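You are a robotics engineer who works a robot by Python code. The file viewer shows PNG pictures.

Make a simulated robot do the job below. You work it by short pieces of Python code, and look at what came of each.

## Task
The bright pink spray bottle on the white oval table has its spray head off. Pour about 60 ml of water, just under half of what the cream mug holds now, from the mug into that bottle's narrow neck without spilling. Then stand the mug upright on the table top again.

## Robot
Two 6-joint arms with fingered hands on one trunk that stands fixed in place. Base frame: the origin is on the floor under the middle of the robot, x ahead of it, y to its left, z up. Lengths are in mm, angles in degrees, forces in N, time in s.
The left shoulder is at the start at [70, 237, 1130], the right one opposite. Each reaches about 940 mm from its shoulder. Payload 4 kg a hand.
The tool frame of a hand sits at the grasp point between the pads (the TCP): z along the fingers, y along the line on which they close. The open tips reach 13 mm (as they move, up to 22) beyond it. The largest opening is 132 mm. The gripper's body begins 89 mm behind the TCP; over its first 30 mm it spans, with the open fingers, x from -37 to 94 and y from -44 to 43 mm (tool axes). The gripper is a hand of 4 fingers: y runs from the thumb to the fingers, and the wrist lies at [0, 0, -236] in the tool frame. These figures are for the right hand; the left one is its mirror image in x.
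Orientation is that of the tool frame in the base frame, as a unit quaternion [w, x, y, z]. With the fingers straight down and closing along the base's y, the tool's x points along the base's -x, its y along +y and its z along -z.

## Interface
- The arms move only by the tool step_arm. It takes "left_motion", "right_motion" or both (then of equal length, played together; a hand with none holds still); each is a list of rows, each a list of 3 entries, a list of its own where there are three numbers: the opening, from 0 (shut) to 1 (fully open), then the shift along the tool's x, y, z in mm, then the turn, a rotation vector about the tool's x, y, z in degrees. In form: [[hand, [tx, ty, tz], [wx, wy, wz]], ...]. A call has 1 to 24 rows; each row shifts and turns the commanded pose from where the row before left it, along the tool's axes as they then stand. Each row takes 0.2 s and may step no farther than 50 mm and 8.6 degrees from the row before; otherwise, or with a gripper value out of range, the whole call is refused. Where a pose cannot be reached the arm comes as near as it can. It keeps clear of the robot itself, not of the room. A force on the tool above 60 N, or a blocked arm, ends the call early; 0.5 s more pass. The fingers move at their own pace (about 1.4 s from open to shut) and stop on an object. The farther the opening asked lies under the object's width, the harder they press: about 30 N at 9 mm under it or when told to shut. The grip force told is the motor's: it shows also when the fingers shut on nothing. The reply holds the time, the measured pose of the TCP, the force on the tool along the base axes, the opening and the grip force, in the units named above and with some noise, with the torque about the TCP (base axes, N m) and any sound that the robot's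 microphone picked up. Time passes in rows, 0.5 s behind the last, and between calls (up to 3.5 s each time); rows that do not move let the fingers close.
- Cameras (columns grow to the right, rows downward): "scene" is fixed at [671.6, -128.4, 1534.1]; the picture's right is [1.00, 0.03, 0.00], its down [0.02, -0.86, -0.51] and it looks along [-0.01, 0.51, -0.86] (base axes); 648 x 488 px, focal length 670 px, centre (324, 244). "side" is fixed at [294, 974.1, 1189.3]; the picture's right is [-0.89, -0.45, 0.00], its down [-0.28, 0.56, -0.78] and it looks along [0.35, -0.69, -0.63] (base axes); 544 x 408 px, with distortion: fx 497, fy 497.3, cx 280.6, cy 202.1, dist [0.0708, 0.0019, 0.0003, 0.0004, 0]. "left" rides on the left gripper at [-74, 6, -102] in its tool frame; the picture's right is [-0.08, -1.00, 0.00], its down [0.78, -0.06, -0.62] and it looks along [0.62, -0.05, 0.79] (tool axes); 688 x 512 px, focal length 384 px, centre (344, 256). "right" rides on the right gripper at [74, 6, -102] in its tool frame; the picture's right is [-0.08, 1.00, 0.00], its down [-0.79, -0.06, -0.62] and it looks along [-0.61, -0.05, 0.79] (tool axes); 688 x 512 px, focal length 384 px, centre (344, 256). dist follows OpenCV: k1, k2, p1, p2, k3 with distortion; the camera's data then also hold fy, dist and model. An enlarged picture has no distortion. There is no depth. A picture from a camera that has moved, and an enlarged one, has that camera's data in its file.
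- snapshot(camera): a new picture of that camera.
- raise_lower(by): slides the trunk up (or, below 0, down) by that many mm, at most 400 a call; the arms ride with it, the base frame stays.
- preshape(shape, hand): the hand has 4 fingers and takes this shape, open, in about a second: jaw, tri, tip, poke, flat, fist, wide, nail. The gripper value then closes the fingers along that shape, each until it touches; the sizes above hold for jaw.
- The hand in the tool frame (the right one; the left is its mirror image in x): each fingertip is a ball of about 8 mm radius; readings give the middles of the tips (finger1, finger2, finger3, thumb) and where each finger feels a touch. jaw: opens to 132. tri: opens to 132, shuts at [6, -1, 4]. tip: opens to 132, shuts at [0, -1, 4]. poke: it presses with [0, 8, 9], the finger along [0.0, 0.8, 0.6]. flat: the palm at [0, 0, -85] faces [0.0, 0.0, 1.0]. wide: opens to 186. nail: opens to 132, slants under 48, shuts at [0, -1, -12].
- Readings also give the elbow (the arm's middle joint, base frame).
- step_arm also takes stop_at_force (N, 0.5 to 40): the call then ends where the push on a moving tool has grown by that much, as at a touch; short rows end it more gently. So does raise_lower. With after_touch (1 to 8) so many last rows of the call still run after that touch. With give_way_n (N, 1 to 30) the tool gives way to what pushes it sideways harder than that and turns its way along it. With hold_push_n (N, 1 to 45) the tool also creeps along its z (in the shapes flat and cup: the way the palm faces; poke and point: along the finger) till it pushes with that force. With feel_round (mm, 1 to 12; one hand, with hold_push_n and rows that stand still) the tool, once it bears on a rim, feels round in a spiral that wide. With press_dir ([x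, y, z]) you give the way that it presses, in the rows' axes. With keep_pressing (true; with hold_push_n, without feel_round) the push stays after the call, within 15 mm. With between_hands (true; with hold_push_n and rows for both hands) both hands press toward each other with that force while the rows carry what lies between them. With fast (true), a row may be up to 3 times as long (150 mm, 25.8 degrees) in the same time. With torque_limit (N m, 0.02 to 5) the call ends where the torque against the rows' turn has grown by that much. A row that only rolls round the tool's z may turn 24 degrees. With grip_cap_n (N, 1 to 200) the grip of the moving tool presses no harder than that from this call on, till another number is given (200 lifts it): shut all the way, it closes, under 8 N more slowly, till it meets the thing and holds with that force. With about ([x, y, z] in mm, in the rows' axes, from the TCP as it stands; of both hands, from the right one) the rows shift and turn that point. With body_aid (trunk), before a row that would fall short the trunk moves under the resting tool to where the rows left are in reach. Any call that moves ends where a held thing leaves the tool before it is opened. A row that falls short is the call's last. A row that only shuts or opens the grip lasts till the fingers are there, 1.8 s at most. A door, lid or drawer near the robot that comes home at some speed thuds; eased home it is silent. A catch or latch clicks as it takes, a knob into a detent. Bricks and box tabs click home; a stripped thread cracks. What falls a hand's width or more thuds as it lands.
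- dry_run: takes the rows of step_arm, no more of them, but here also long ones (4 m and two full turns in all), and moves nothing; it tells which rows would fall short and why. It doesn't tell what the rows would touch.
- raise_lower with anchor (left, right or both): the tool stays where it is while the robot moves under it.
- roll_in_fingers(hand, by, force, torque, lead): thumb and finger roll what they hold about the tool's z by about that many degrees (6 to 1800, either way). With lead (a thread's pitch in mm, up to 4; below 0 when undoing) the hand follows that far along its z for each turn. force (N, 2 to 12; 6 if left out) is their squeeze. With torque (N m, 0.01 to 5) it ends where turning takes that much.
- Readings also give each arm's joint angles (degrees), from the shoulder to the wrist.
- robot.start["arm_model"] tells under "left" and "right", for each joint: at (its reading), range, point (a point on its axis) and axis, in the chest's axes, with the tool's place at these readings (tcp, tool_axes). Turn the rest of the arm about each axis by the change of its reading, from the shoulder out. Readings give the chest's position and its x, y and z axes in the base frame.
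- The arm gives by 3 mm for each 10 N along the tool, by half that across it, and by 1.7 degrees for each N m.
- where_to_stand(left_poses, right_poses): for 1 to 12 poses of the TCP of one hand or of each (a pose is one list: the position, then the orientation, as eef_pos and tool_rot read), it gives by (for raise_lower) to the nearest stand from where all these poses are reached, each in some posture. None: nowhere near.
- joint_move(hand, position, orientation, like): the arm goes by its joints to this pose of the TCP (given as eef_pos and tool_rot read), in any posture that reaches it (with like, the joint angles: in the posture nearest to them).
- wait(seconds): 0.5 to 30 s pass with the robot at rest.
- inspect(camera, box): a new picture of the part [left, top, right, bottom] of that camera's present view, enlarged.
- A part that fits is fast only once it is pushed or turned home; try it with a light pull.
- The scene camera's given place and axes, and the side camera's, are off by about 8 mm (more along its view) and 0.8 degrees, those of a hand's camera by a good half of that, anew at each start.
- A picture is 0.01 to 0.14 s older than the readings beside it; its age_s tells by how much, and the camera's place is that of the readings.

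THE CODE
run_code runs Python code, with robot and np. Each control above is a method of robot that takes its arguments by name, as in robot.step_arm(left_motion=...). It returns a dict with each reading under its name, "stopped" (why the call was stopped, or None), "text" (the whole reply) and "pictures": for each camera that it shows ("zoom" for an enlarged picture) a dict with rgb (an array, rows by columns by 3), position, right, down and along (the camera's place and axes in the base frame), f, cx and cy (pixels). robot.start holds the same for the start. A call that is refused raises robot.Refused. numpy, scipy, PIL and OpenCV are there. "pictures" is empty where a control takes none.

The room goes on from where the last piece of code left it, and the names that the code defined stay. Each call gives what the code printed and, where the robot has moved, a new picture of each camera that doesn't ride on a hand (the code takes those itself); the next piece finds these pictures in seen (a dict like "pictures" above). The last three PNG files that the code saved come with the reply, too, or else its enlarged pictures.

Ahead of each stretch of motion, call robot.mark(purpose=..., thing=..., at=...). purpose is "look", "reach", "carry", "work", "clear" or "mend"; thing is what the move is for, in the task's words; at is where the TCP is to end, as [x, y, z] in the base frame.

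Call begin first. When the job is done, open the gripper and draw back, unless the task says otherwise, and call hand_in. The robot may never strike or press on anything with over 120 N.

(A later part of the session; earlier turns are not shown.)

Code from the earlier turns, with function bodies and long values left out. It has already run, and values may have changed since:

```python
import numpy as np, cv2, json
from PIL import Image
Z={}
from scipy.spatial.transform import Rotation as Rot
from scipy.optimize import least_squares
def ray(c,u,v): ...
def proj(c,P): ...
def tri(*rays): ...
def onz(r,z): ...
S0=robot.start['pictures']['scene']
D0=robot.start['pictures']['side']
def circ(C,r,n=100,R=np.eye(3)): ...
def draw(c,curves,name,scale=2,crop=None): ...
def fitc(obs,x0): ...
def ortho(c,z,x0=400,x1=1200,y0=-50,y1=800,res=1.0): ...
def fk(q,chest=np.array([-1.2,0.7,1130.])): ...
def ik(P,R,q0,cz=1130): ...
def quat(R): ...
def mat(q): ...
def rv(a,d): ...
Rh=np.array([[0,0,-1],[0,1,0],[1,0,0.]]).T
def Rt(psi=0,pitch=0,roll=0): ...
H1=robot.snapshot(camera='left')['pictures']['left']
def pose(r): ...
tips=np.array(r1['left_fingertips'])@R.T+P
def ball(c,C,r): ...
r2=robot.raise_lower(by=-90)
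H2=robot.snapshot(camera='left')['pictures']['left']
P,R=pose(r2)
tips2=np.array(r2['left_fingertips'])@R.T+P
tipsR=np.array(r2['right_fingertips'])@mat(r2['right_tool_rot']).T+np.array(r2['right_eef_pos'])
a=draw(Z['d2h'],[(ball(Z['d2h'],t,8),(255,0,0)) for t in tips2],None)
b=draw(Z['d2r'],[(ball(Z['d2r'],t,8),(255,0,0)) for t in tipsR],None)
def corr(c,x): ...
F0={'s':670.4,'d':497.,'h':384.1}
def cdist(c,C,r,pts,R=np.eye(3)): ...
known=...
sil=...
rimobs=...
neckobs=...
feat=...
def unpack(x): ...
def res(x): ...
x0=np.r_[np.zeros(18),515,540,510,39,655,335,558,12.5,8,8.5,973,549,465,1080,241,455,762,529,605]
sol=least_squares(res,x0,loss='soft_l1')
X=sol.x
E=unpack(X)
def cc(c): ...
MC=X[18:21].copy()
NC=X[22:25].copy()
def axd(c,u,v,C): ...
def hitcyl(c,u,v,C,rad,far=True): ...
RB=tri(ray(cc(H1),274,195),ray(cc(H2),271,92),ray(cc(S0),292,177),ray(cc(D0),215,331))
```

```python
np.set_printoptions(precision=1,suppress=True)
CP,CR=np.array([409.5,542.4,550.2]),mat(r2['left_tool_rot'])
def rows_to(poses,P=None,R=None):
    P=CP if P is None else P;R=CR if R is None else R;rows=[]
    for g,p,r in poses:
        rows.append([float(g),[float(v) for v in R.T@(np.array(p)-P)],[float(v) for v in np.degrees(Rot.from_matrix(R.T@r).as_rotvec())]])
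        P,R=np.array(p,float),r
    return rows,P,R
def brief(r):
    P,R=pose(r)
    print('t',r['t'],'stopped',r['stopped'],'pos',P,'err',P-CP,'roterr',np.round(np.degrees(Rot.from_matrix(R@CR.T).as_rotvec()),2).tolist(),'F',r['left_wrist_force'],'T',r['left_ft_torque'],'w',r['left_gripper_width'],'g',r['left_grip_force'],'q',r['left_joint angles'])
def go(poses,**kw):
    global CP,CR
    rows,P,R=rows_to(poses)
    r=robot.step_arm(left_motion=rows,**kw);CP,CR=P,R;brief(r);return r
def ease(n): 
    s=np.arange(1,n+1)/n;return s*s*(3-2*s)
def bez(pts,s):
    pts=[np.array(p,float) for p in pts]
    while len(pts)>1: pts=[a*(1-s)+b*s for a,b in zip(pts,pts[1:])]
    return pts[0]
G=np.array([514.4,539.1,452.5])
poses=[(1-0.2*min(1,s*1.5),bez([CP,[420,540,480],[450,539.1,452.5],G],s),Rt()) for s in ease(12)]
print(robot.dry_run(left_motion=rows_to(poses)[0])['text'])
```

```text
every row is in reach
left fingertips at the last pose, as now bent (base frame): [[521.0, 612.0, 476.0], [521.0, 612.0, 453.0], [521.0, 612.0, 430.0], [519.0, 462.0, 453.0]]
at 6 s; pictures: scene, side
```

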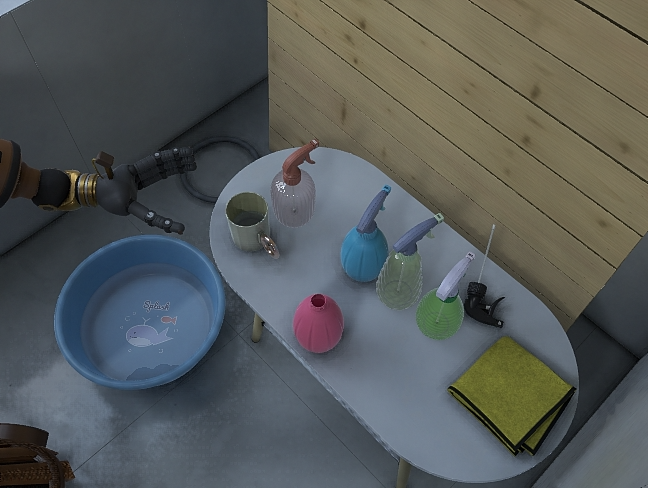

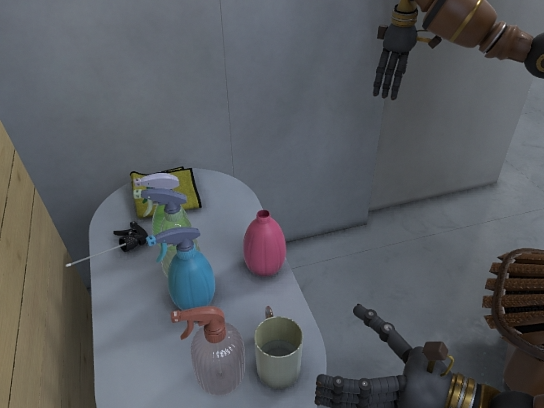

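```python
print(robot.dry_run(left_motion=[[1,[0,0,0],[0,0,0]]])['text'], tips2)
print(np.degrees(Rot.from_matrix(CR@Rt().T).as_rotvec()).round(2).tolist())
```

```text
every row is in reach
left fingertips at the last pose, as now bent (base frame): [[415.0, 616.0, 573.0], [415.0, 616.0, 550.0], [415.0, 616.0, 527.0], [414.0, 466.0, 550.0]] [[413.6 615.3 573.1]
 [413.5 616.5 550.1]
 [413.7 616.8 527.4]
 [414.  466.8 550.1]]
[0.08, 0.16, 0.41]
at 6 s; pictures: scene, side
```

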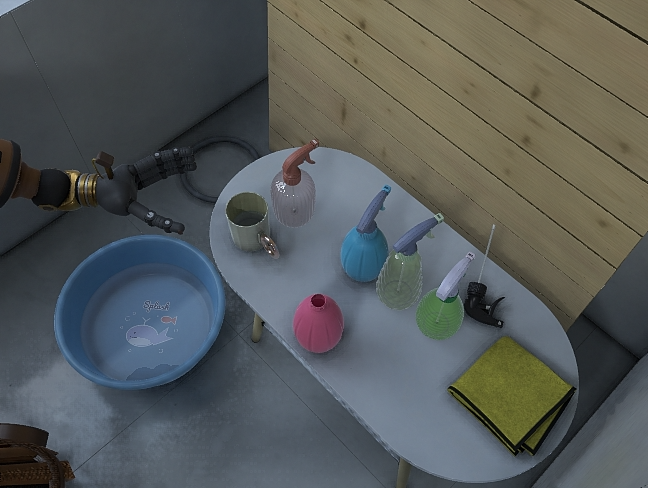

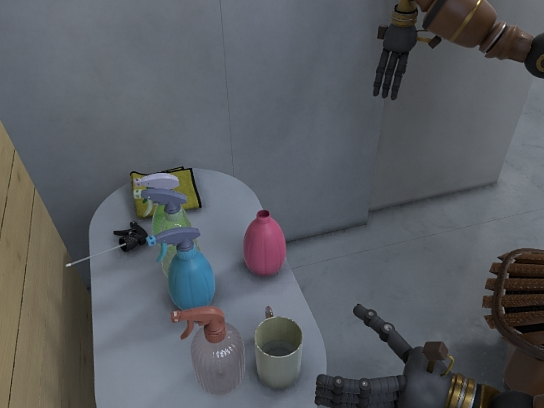

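```python
CP,CR=np.array([410,542,550.]),Rt()
poses=[(1-0.2*min(1,s*1.5),bez([CP,[420,540,480],[450,539.1,452.5],G],s),Rt()) for s in ease(12)]
r3=go(poses);print(r3['left_fingertips'])
H3=robot.snapshot(camera='left')['pictures']['left']
Z['s3']=robot.inspect(camera='scene',box=[180,165,324,273])['pictures']['zoom']
Z['d3']=robot.inspect(camera='side',box=[220,295,370,408])['pictures']['zoom']
draw(cc(H3),[(circ(MC,39.5),(255,0,0))],'a.png')
Image.fromarray(Z['s3']['rgb']).save('b.png');Image.fromarray(Z['d3']['rgb']).save('c.png')
```

```text
t 8.7 stopped None pos [514.  538.2 451.8] err [-0.4 -0.9 -0.7] roterr [0.0, -0.0, 0.16] F [-0.4, 0.7, 0.8] T [0.0, 0.05, -0.03] w 104.4 g 0.1 q [3.6, 26.7, 0.0, 29.3, -1.7, 57.5, 117.6]
[[-23.1, 59.5, 6.0], [0.1, 59.8, 6.3], [23.4, 60.0, 5.7], [0.0, -62.3, 4.2]]
at 9 s; pictures: scene, side, a.png, b.png, c.png
```

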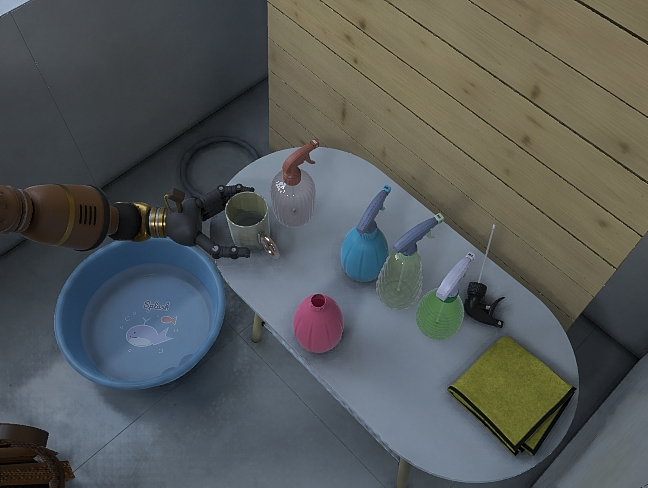

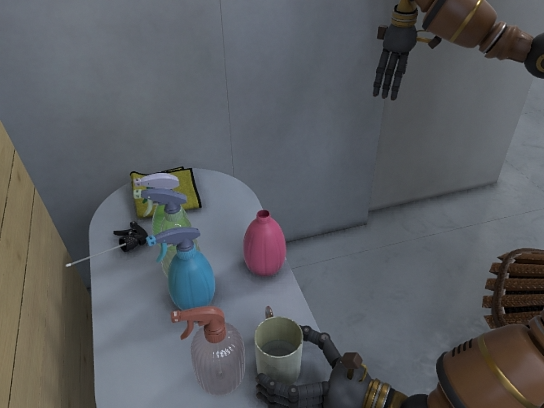

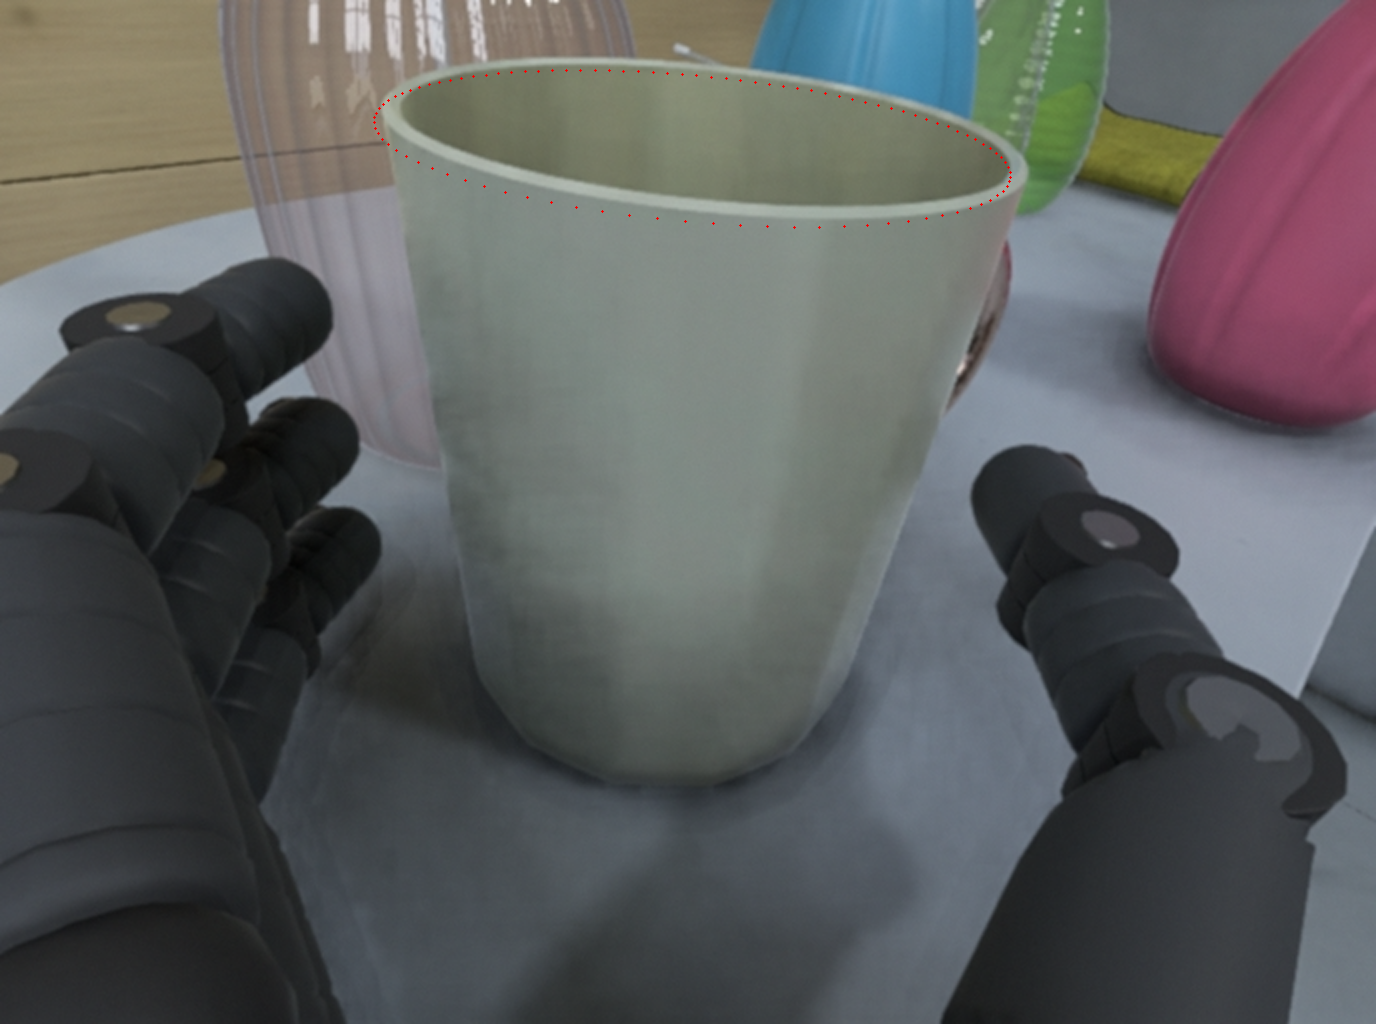

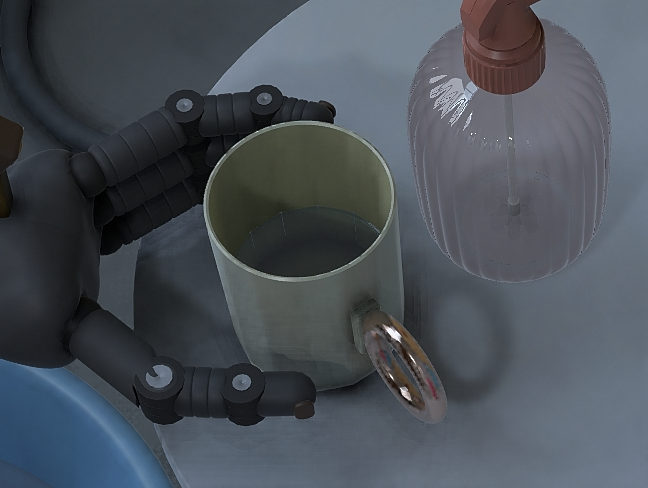

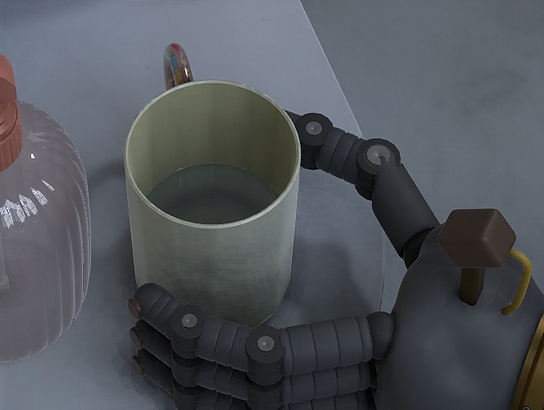

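```python
G=np.array([516.0,538.8,452.5])
GR=0.45
r4=go([(0.68,G,Rt()),(0.6,G,Rt()),(GR,G,Rt()),(GR,G,Rt())]);print(r4['text'])
H4=robot.snapshot(camera='left')['pictures']['left']
Z['s4']=robot.inspect(camera='scene',box=[180,165,324,273])['pictures']['zoom']
draw(cc(H4),[(circ(MC,39.5),(255,0,0))],'a.png')
draw(cc(Z['s4']),[(circ(MC,39.5),(255,0,0))],'b.png')
```

```text
t 11.0 stopped None pos [516.2 539.5 452.6] err [0.2 0.7 0.1] roterr [0.0, -0.0, 0.16] F [0.8, 0.6, 0.3] T [-0.02, 0.03, 0.03] w 67.0 g 26.2 q [3.8, 26.7, 0.0, 29.1, -1.9, 57.5, 117.6]
t: 11.0
left_eef_pos: [516.2, 539.5, 452.6]
left_tool_rot: [0.707, -0.001, 0.707, 0.001]
left_wrist_force: [0.8, 0.6, 0.3]
left_mean force: [-0.08, 0.1, -0.07]
left_ft_torque: [-0.02, 0.03, 0.03]
left_gripper_width: 67.0
left_grip_force: 26.2
left_shape: jaw
left_fingertips: [[-23.0, 41.6, 3.7], [0.4, 40.5, 5.2], [22.5, 41.1, 5.2], [0.9, -44.5, 3.0]]
left_touch: [[-22.9, 36.6, 5.5], [-0.4, 36.0, 4.7], [23.3, 34.8, 4.6], [-0.4, -37.7, 2.7]]
left_joint angles: [3.8, 26.7, 0.0, 29.1, -1.9, 57.5, 117.6]
left_elbow: [123.0, 400.2, 723.5]
right_eef_pos: [579.4, -236.3, 604.5]
right_tool_rot: [0.0, 0.0, 1.0, -0.001]
right_wrist_force: [0.0, -0.5, 0.7]
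right_mean force: [-0.22, 0.11, -0.2]
right_ft_torque: [0.0, -0.02, -0.03]
right_gripper_width: 132.2
right_grip_force: 0.1
right_shape: jaw
right_fingertips: [[22.4, 74.0, 4.3], [-0.4, 74.0, 4.3], [-22.8, 73.9, 5.5], [-0.6, -74.8, 4.1]]
right_joint angles: [25.7, 0.0, 0.0, 88.2, 0.0, -114.0, -90.0]
right_elbow: [255.4, -237.5, 732.8]
left joints allow a turn about the tool's z of: [290.0, -50.0]
trunk travel left (down, up): [-522.0, 418.0]
chest position: [0.8, 0.3, 1040.5]
chest axes: [[1.0, 0.0, -0.0003], [0.0, 1.0, -0.0001], [0.0003, 0.0001, 1.0]]
at 11 s; pictures: scene, side, a.png, b.png
```

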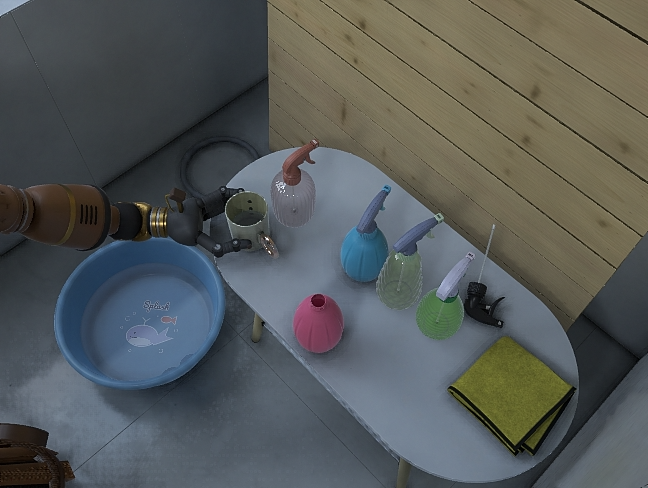

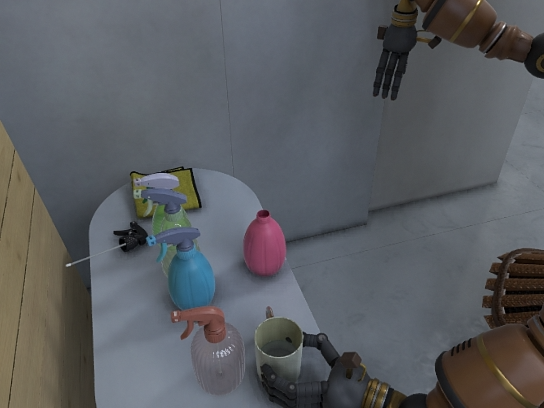

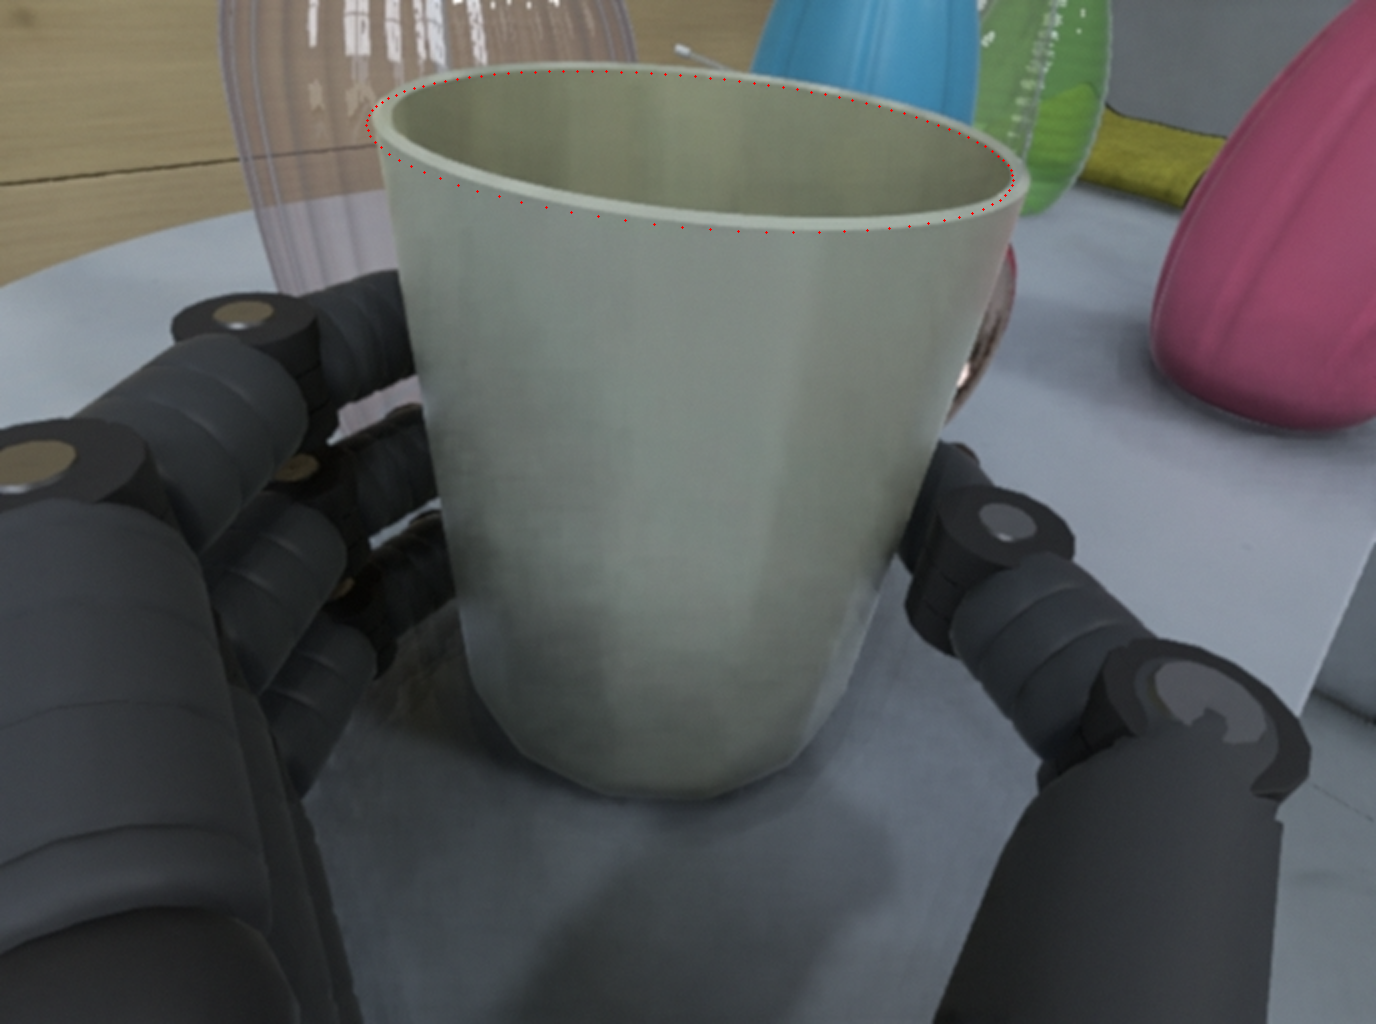

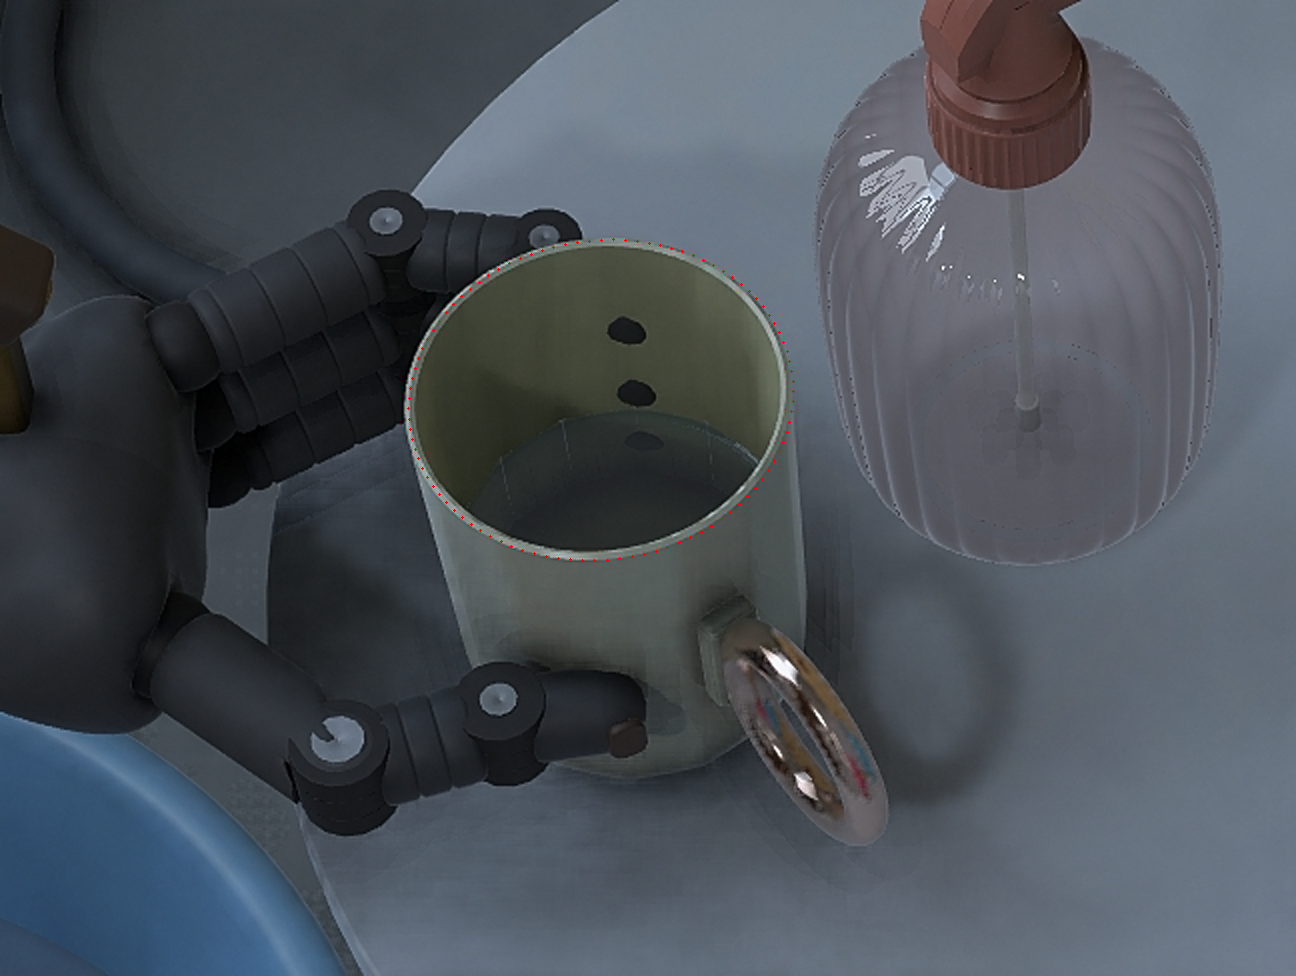

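```python
rimH4=np.array([(370,117),(1029,180),(570,62),(830,232),(450,73),(760,74),(900,103),(990,138),(430,172),(540,205),(680,226),(950,220)])/2
P4,R4=pose(r4)
def fitrim(c,pts,P,R,x0=(-53.5,-1.4,3.5,0,0)):
    def f(x):
        Rm=R@Rot.from_rotvec(np.radians([0,x[3],x[4]])).as_matrix()@Rh.T
        return np.r_[cdist(cc(c),P+R@x[:3],39.5,pts,Rm),x[3]/1.,x[4]/1.]
    s=least_squares(f,x0);return s.x,s.fun
print(fitrim(H4,rimH4,P4,R4), R4.T@(MC-P4))
for rad in [31,33,35]:
    print('floor',rad,[round(hitcyl(c,u,v,MC,rad)[2],1) for c,u,v in [(Z['sm2'],650/2,548/2),(Z['dm2'],520/2,528/2)]])
print('base',[[round(hitcyl(H4,u/2,v/2,MC,rad,False)[2],1) for u,v in [(650,799),(720,795),(595,791)]] for rad in [30,33,36]])
def vols(H=94,rt=37.5,rb=35.0,fil=4):
    g=np.arange(-38,38,0.5)+.25;d=np.arange(0,H,0.5)+.25
    Xg,Yg,Dg=np.meshgrid(g,g,d,indexing='ij')
    rr=rt+(rb-rt)*Dg/H; k=np.clip(Dg-(H-fil),0,None); rr=rr-(fil-np.sqrt(fil**2-k**2))
    m=Xg**2+Yg**2<rr**2;return Yg[m],Dg[m]
for H in [91,94,97]:
    Yv,Dv=vols(H)
    V=lambda th,h=0:((-(Yv-37.5)*np.sin(np.radians(th))-Dv*np.cos(np.radians(th)))<h).sum()*0.125/1000
    print(H,'V0',round((Dv>60.5).sum()*.125/1000),[(t,round(V(t))) for t in range(54,78,2)])
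```

```text
(array([-53.8,  -2.4,   2.6,  -0.7,  -0. ]), array([-0.4,  0.6,  0.5, -0.3,  0.3,  0.3, -0.4, -0.9,  0.6,  0.4, -0. ,
       -0.7, -0.7, -0. ])) [-52.8  -1.4   4.2]
floor 31 [np.float64(424.6), np.float64(426.2)]
floor 33 [np.float64(421.5), np.float64(423.3)]
floor 35 [np.float64(418.4), np.float64(420.4)]
base [[np.float64(399.6), np.float64(396.7), np.float64(398.8)], [np.float64(404.5), np.float64(402.5), np.float64(404.0)], [np.float64(409.4), np.float64(408.1), np.float64(409.2)]]
91 V0 119 [(54, 160), (56, 146), (58, 133), (60, 120), (62, 107), (64, 95), (66, 84), (68, 73), (70, 62), (72, 52), (74, 43), (76, 35)]
94 V0 132 [(54, 172), (56, 157), (58, 143), (60, 129), (62, 116), (64, 103), (66, 91), (68, 79), (70, 68), (72, 57), (74, 47), (76, 38)]
97 V0 144 [(54, 184), (56, 169), (58, 154), (60, 139), (62, 125), (64, 111), (66, 98), (68, 85), (70, 73), (72, 62), (74, 51), (76, 41)]
at 11 s; pictures: none, as the robot has not moved
```

```python
RIM=np.array([-53.6,-2.1,2.9]);LIP=RIM+[0,-38.5,0]
prof=np.array([(0,12.7),(6,12.7),(7,14.3),(12,14.3),(14,13.3),(21,19.8),(29,26),(39,32),(52,37.5),(78,42.8),(98,44.4),(125,42),(150,33)])
pd=np.linspace(0,150,301);pr=np.interp(pd,prof[:,0],prof[:,1])
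def body_pts():
    o={}
    t=np.radians(np.arange(0,360,5))
    o['mug']=(np.vstack([RIM+np.stack([0*t+d,(39.5-d*.025)*np.cos(t),(39.5-d*.025)*np.sin(t)],1) for d in np.arange(0,104,2)]),0)
    hd=np.array([0,-np.sin(np.radians(51.5)),np.cos(np.radians(51.5))])
    o['handle']=(np.array([RIM+[46+24*np.sin(a),0,0]+hd*(66+24*np.cos(a)) for a in t]),6)
    th=np.array([[0,-44.5,3],[0,-50,-20],[0,-57,-48],[0,-30,-90]])
    o['thumb']=(np.vstack([np.linspace(a,b,8) for a,b in zip(th,th[1:])]),10)
    o['fingers']=(np.array([[x,y,z] for x in(-23,0,23) for y,z in[(41,5),(54,-12),(58,-42)]]),10)
    return o
BP=body_pts()
def clear(P,R,N=None):
    N=NC if N is None else N;out={}
    for k,(pts,rad) in BP.items():
        W=pts@R.T+P;rr=np.hypot(*(W[:,:2]-N[:2]).T);dd=N[2]-W[:,2]
        dist=np.hypot(rr[:,None]-pr,dd[:,None]-pd).min(1)
        ins=(dd>0)&(rr<np.interp(dd,pd,pr));out[k]=round(float(np.where(ins,-dist,dist).min()-rad),1)
    allp=np.vstack([v[0] for v in BP.values()])@R.T+P
    out['red']=round(float(np.hypot(*(allp[:,:2]-[603,593]).T).min()-44),1)
    out['blue']=round(float(np.hypot(*(allp[:,:2]-BL[:2]).T).min()),1)
    out['zmin']=round(float(allp[:,2].min()),1)
    return out
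BL=tri(ray(cc(H1),395,142),ray(cc(H2),410,58),ray(cc(S0),367,227),ray(cc(D0),185,252))[0];print('blue neck',BL)
def lip_pose(L,roll): 
    R=Rt(0,0,roll);return np.array(L)-R@LIP,R
P1,R1=lip_pose(NC+[0,16,26],42);print(P1)
carry=[]
for s in ease(22):
    p=bez([G,G+[-3,-6,90],[590,440,P1[2]+12],P1],s);k=np.clip((s-0.35)/0.65,0,1)
    carry.append((GR,p,Rt(0,0,42*k)))
    print(p,round(42*k),clear(p,carry[-1][2]))
for roll,dy,dz in [(50,8,14),(56,5,9),(60,5,8),(65,5,7),(70,5,6),(72,5,5)]:
    p,R=lip_pose(NC+[0,dy,dz],roll);print(roll,p,clear(p,R),ik(p,R,[-2,22,0,78,3,15,45],1040)[0])
```

```text
blue neck [740.  476.1 546.7]
[656.3 412.7 566. ]
[516.  538.7 454.1] 0 {'mug': 166.6, 'handle': 109.4, 'thumb': 161.0, 'fingers': 230.4, 'red': 17.8, 'blue': 165.4, 'zmin': 405.7}
[515.9 538.2 458.7] 0 {'mug': 166.3, 'handle': 109.3, 'thumb': 160.7, 'fingers': 230.1, 'red': 18.1, 'blue': 165.5, 'zmin': 410.3}
[516.1 537.2 465.8] 0 {'mug': 165.6, 'handle': 108.9, 'thumb': 160.2, 'fingers': 229.3, 'red': 18.5, 'blue': 165.3, 'zmin': 417.4}
[517.  535.4 474.8] 0 {'mug': 163.8, 'handle': 107.6, 'thumb': 158.9, 'fingers': 227.0, 'red': 18.9, 'blue': 164.6, 'zmin': 426.4}
[518.8 532.3 485.2] 0 {'mug': 160.5, 'handle': 105.1, 'thumb': 156.2, 'fingers': 223.6, 'red': 19.3, 'blue': 163.1, 'zmin': 436.8}
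[521.8 527.8 496.4] 0 {'mug': 155.3, 'handle': 101.7, 'thumb': 152.0, 'fingers': 218.8, 'red': 19.8, 'blue': 160.6, 'zmin': 448.0}
[526.3 521.7 507.8] 0 {'mug': 148.0, 'handle': 96.5, 'thumb': 146.5, 'fingers': 212.2, 'red': 20.6, 'blue': 157.1, 'zmin': 459.4}
[532.5 514.  519.1] 0 {'mug': 139.0, 'handle': 89.3, 'thumb': 139.1, 'fingers': 203.5, 'red': 22.1, 'blue': 152.6, 'zmin': 470.7}
[540.3 504.9 529.6] 1 {'mug': 128.6, 'handle': 80.4, 'thumb': 129.4, 'fingers': 193.7, 'red': 25.5, 'blue': 147.5, 'zmin': 480.6}
[549.6 494.7 539.2] 5 {'mug': 118.8, 'handle': 69.6, 'thumb': 117.5, 'fingers': 184.4, 'red': 27.6, 'blue': 142.2, 'zmin': 487.4}
[560.2 483.7 547.5] 10 {'mug': 108.3, 'handle': 57.8, 'thumb': 104.9, 'fingers': 173.7, 'red': 30.2, 'blue': 137.0, 'zmin': 493.2}
[571.7 472.5 554.4] 14 {'mug': 96.7, 'handle': 45.6, 'thumb': 91.8, 'fingers': 162.1, 'red': 32.1, 'blue': 127.0, 'zmin': 498.0}
[583.8 461.4 559.8] 18 {'mug': 84.7, 'handle': 34.5, 'thumb': 78.3, 'fingers': 150.9, 'red': 35.5, 'blue': 116.0, 'zmin': 501.6}
[596.1 450.9 563.8] 23 {'mug': 73.5, 'handle': 24.6, 'thumb': 65.0, 'fingers': 140.7, 'red': 41.5, 'blue': 104.4, 'zmin': 504.1}
[608.1 441.5 566.4] 27 {'mug': 62.8, 'handle': 17.5, 'thumb': 53.0, 'fingers': 131.5, 'red': 49.2, 'blue': 93.0, 'zmin': 505.6}
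[619.5 433.3 567.8] 30 {'mug': 50.9, 'handle': 14.0, 'thumb': 42.3, 'fingers': 120.9, 'red': 57.3, 'blue': 82.6, 'zmin': 506.3}
[629.8 426.5 568.3] 34 {'mug': 40.6, 'handle': 13.9, 'thumb': 33.2, 'fingers': 111.6, 'red': 62.5, 'blue': 73.5, 'zmin': 506.4}
[638.8 421.2 568.1] 36 {'mug': 32.5, 'handle': 15.7, 'thumb': 26.2, 'fingers': 104.3, 'red': 67.6, 'blue': 65.8, 'zmin': 505.9}
[646.1 417.3 567.5] 39 {'mug': 26.5, 'handle': 18.3, 'thumb': 21.2, 'fingers': 98.9, 'red': 72.0, 'blue': 59.8, 'zmin': 505.3}
[651.6 414.7 566.8] 40 {'mug': 22.4, 'handle': 21.1, 'thumb': 17.5, 'fingers': 95.2, 'red': 75.4, 'blue': 55.3, 'zmin': 504.6}
[655.1 413.2 566.2] 42 {'mug': 20.1, 'handle': 23.0, 'thumb': 15.4, 'fingers': 93.1, 'red': 77.6, 'blue': 52.6, 'zmin': 504.1}
[656.3 412.7 566. ] 42 {'mug': 19.3, 'handle': 23.6, 'thumb': 14.6, 'fingers': 92.4, 'red': 78.3, 'blue': 51.6, 'zmin': 503.9}
50 [656.3 405.8 563.3] {'mug': 7.0, 'handle': 19.4, 'thumb': 9.1, 'fingers': 81.1, 'red': 88.8, 'blue': 53.2, 'zmin': 502.3} [ 1.9 19.   0.  67.8 -1.8 20.5 60.7]
56 [656.3 402.8 565.4] {'mug': 2.5, 'handle': 17.2, 'thumb': 9.4, 'fingers': 76.9, 'red': 94.6, 'blue': 53.6, 'zmin': 504.5} [ 1.6 18.8  0.  68.6 -1.5 19.9 54.3]
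60 [656.3 402.4 569. ] {'mug': 2.4, 'handle': 17.6, 'thumb': 12.4, 'fingers': 77.0, 'red': 95.0, 'blue': 53.2, 'zmin': 506.1} [ 1.3 19.   0.  69.6 -1.3 19.2 50.2]
65 [656.3 401.4 573.8] {'mug': 2.3, 'handle': 18.3, 'thumb': 16.1, 'fingers': 77.2, 'red': 96.3, 'blue': 53.0, 'zmin': 508.5} [ 0.9 19.2  0.  70.9 -1.  18.3 45.1]
70 [656.3 399.9 578.5] {'mug': 2.4, 'handle': 19.1, 'thumb': 19.6, 'fingers': 77.3, 'red': 98.3, 'blue': 53.2, 'zmin': 511.1} [ 0.6 19.3  0.  72.1 -0.6 17.3 39.9]
72 [656.3 399.2 579.7] {'mug': 1.8, 'handle': 19.2, 'thumb': 20.7, 'fingers': 76.8, 'red': 99.4, 'blue': 53.4, 'zmin': 511.6} [ 0.5 19.2  0.  72.5 -0.5 17.1 37.8]
at 11 s; pictures: none, as the robot has not moved
```

```python
P1,R1=lip_pose(NC+[0,18,28],42)
carry=[]
for s in ease(22):
    p=bez([G,G+[-6,-10,95],[612,452,P1[2]+14],P1],s);k=np.clip((s-0.35)/0.65,0,1)
    carry.append((GR,p,Rt(0,0,42*k)))
cl=[clear(p,R) for _,p,R in carry];print({k:min(c[k] for c in cl) for k in cl[0]})
robot.mark(purpose='carry',thing='cream mug',at=[float(v) for v in P1])
r5=go(carry+[carry[-1]]*2);print(r5['left_mean force'],r5['left_touch'],r5['left_fingertips'])
H5=robot.snapshot(camera='left')['pictures']['left']
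Z['s5']=robot.inspect(camera='scene',box=[250,215,394,323])['pictures']['zoom']
Z['d5']=robot.inspect(camera='side',box=[190,180,340,293])['pictures']['zoom']
def rimw(r,rad=39.5,d=0,n=100):
    P,R=pose(r);return circ(P+R@(RIM+[d,0,0]),rad,n,R@Rh.T)
def ov(c,r,name,scale=2): return draw(cc(c),[(rimw(r),(255,0,0)),(circ(NC,12.7,40),(255,255,0))],name,scale)
ov(H5,r5,'a.png');ov(Z['s5'],r5,'b.png');ov(Z['d5'],r5,'c.png');
```

```text
{'mug': 22.1, 'handle': 21.9, 'thumb': 17.3, 'fingers': 95.1, 'red': 17.9, 'blue': 50.8, 'zmin': 405.8}
t 15.9 stopped None pos [656.6 414.9 567.7] err [ 0.3  0.2 -0.3] roterr [-0.31, -0.22, 0.35] F [0.2, 0.4, -1.6] T [0.01, 0.01, -0.01] w 67.3 g 26.5 q [1.6, 20.2, 0.0, 68.1, -0.9, 20.5, 69.3]
[-0.05, 0.12, -2.03] [[-22.6, 36.8, 5.1], [0.7, 36.0, 5.2], [22.6, 35.7, 4.7], [-0.2, -37.7, 3.1]] [[-23.0, 41.6, 3.7], [0.4, 40.5, 5.2], [22.5, 41.1, 5.2], [0.9, -44.5, 3.0]]
at 16 s; pictures: scene, side, a.png, b.png, c.png
```

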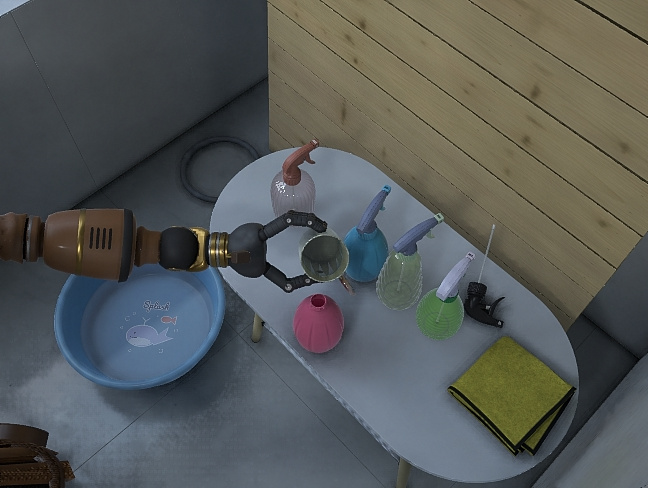

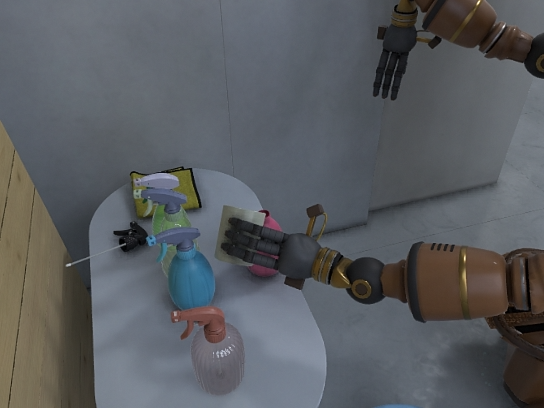

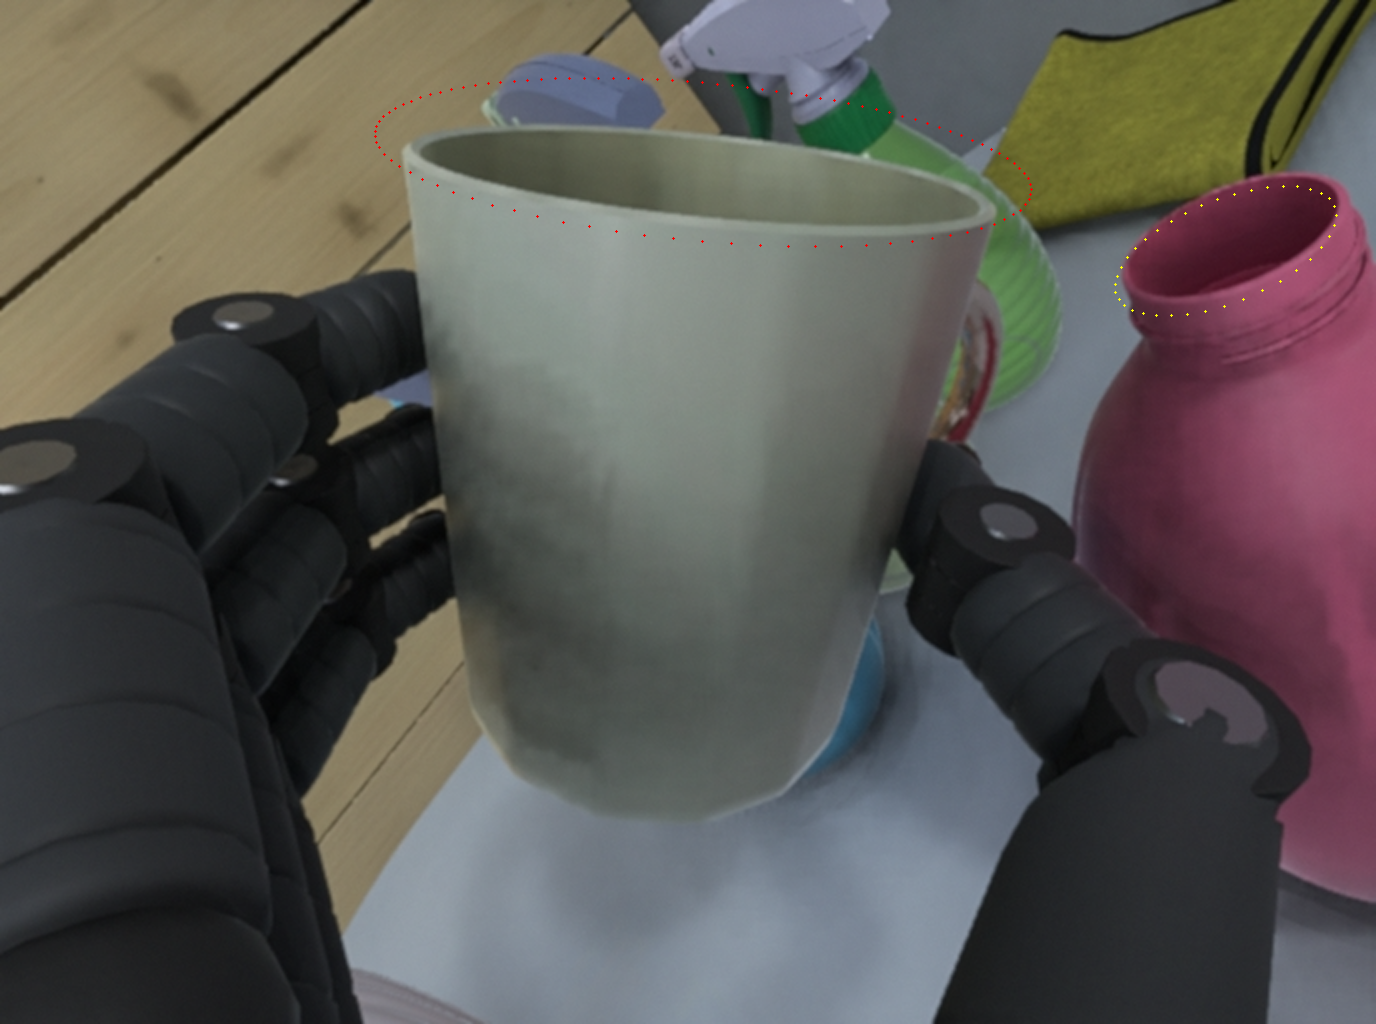

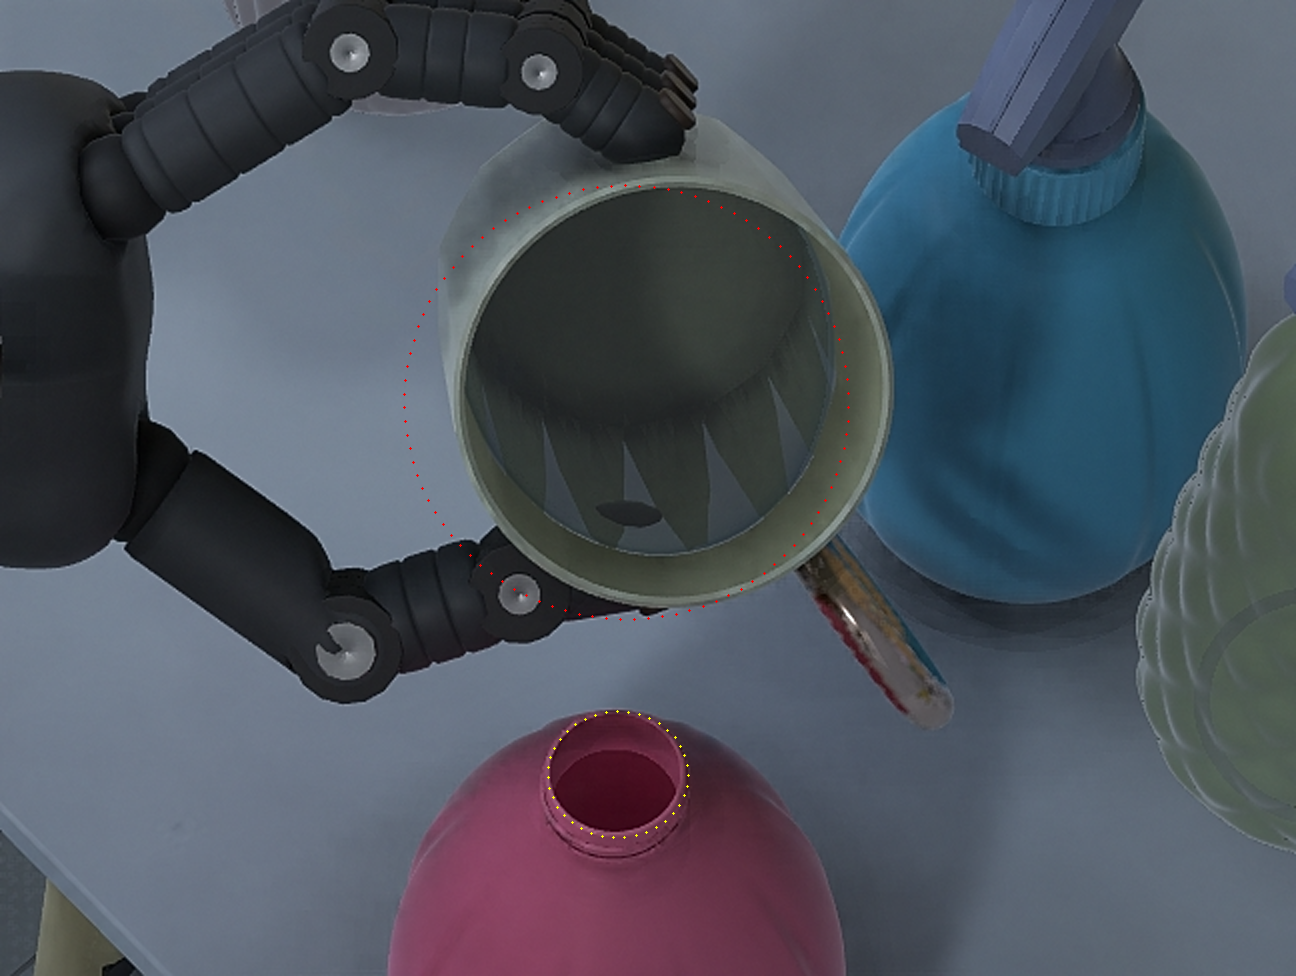

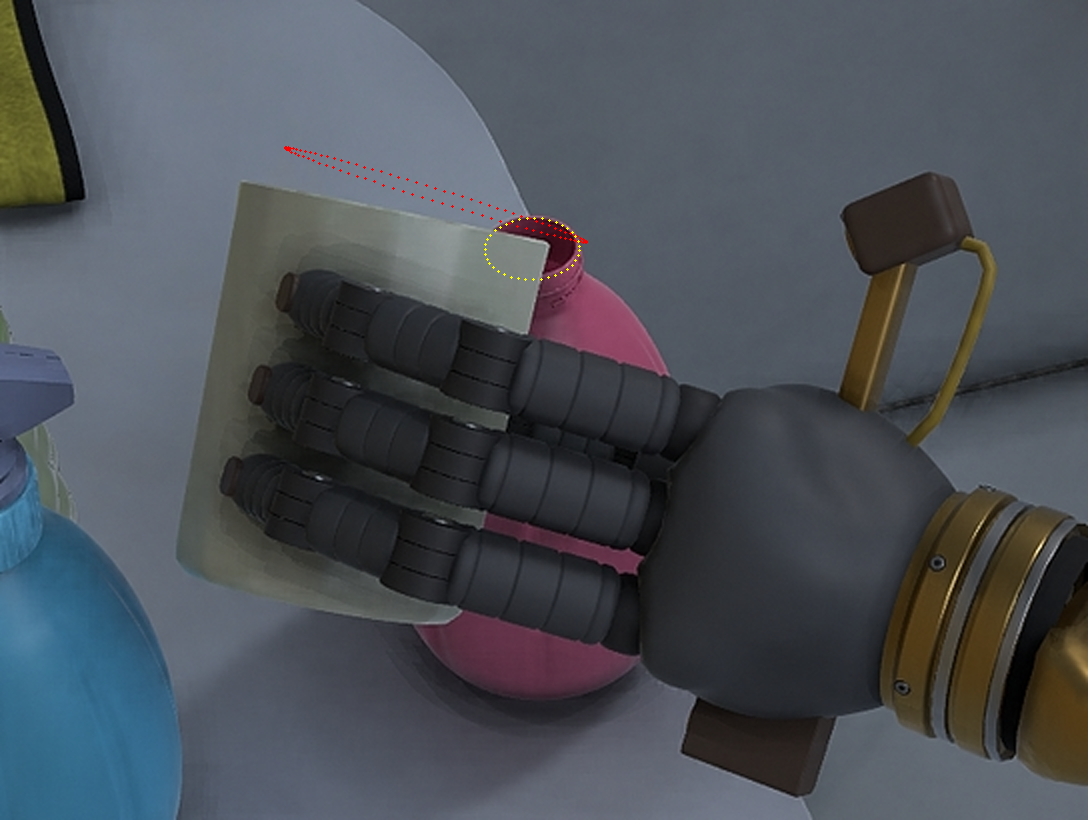

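```python
rw=robot.wait(seconds=5);brief(rw);print(rw['left_mean force'],rw['left_touch'],rw['right_mean force'])
H6=robot.snapshot(camera='left')['pictures']['left']
Z['s6']=robot.inspect(camera='scene',box=[250,215,394,323])['pictures']['zoom']
def blend(a,b,name,sc=2):
    g=lambda c:cv2.cvtColor(np.ascontiguousarray(c['rgb']),cv2.COLOR_RGB2GRAY)
    im=np.stack([g(a),g(b),g(b)],2);Image.fromarray(cv2.resize(im,None,fx=sc,fy=sc,interpolation=cv2.INTER_CUBIC)).save(name)
blend(H5,H6,'a.png');blend(Z['s5'],Z['s6'],'b.png');blend(H4,H6,'c.png')
```

```text
t 20.9 stopped None pos [656.5 414.9 567.6] err [ 0.2  0.2 -0.4] roterr [-0.31, -0.16, 0.2] F [-0.5, -0.2, -2.9] T [-0.04, 0.06, 0.0] w 67.3 g 27.0 q [1.6, 20.2, 0.0, 68.2, -0.9, 20.5, 69.3]
[0.1, -0.06, -2.22] [[-22.3, 37.7, 4.9], [0.1, 35.6, 4.3], [23.6, 36.2, 4.4], [0.6, -38.0, 3.0]] [-0.16, 0.02, -0.03]
at 21 s; pictures: scene, side, a.png, b.png, c.png
```

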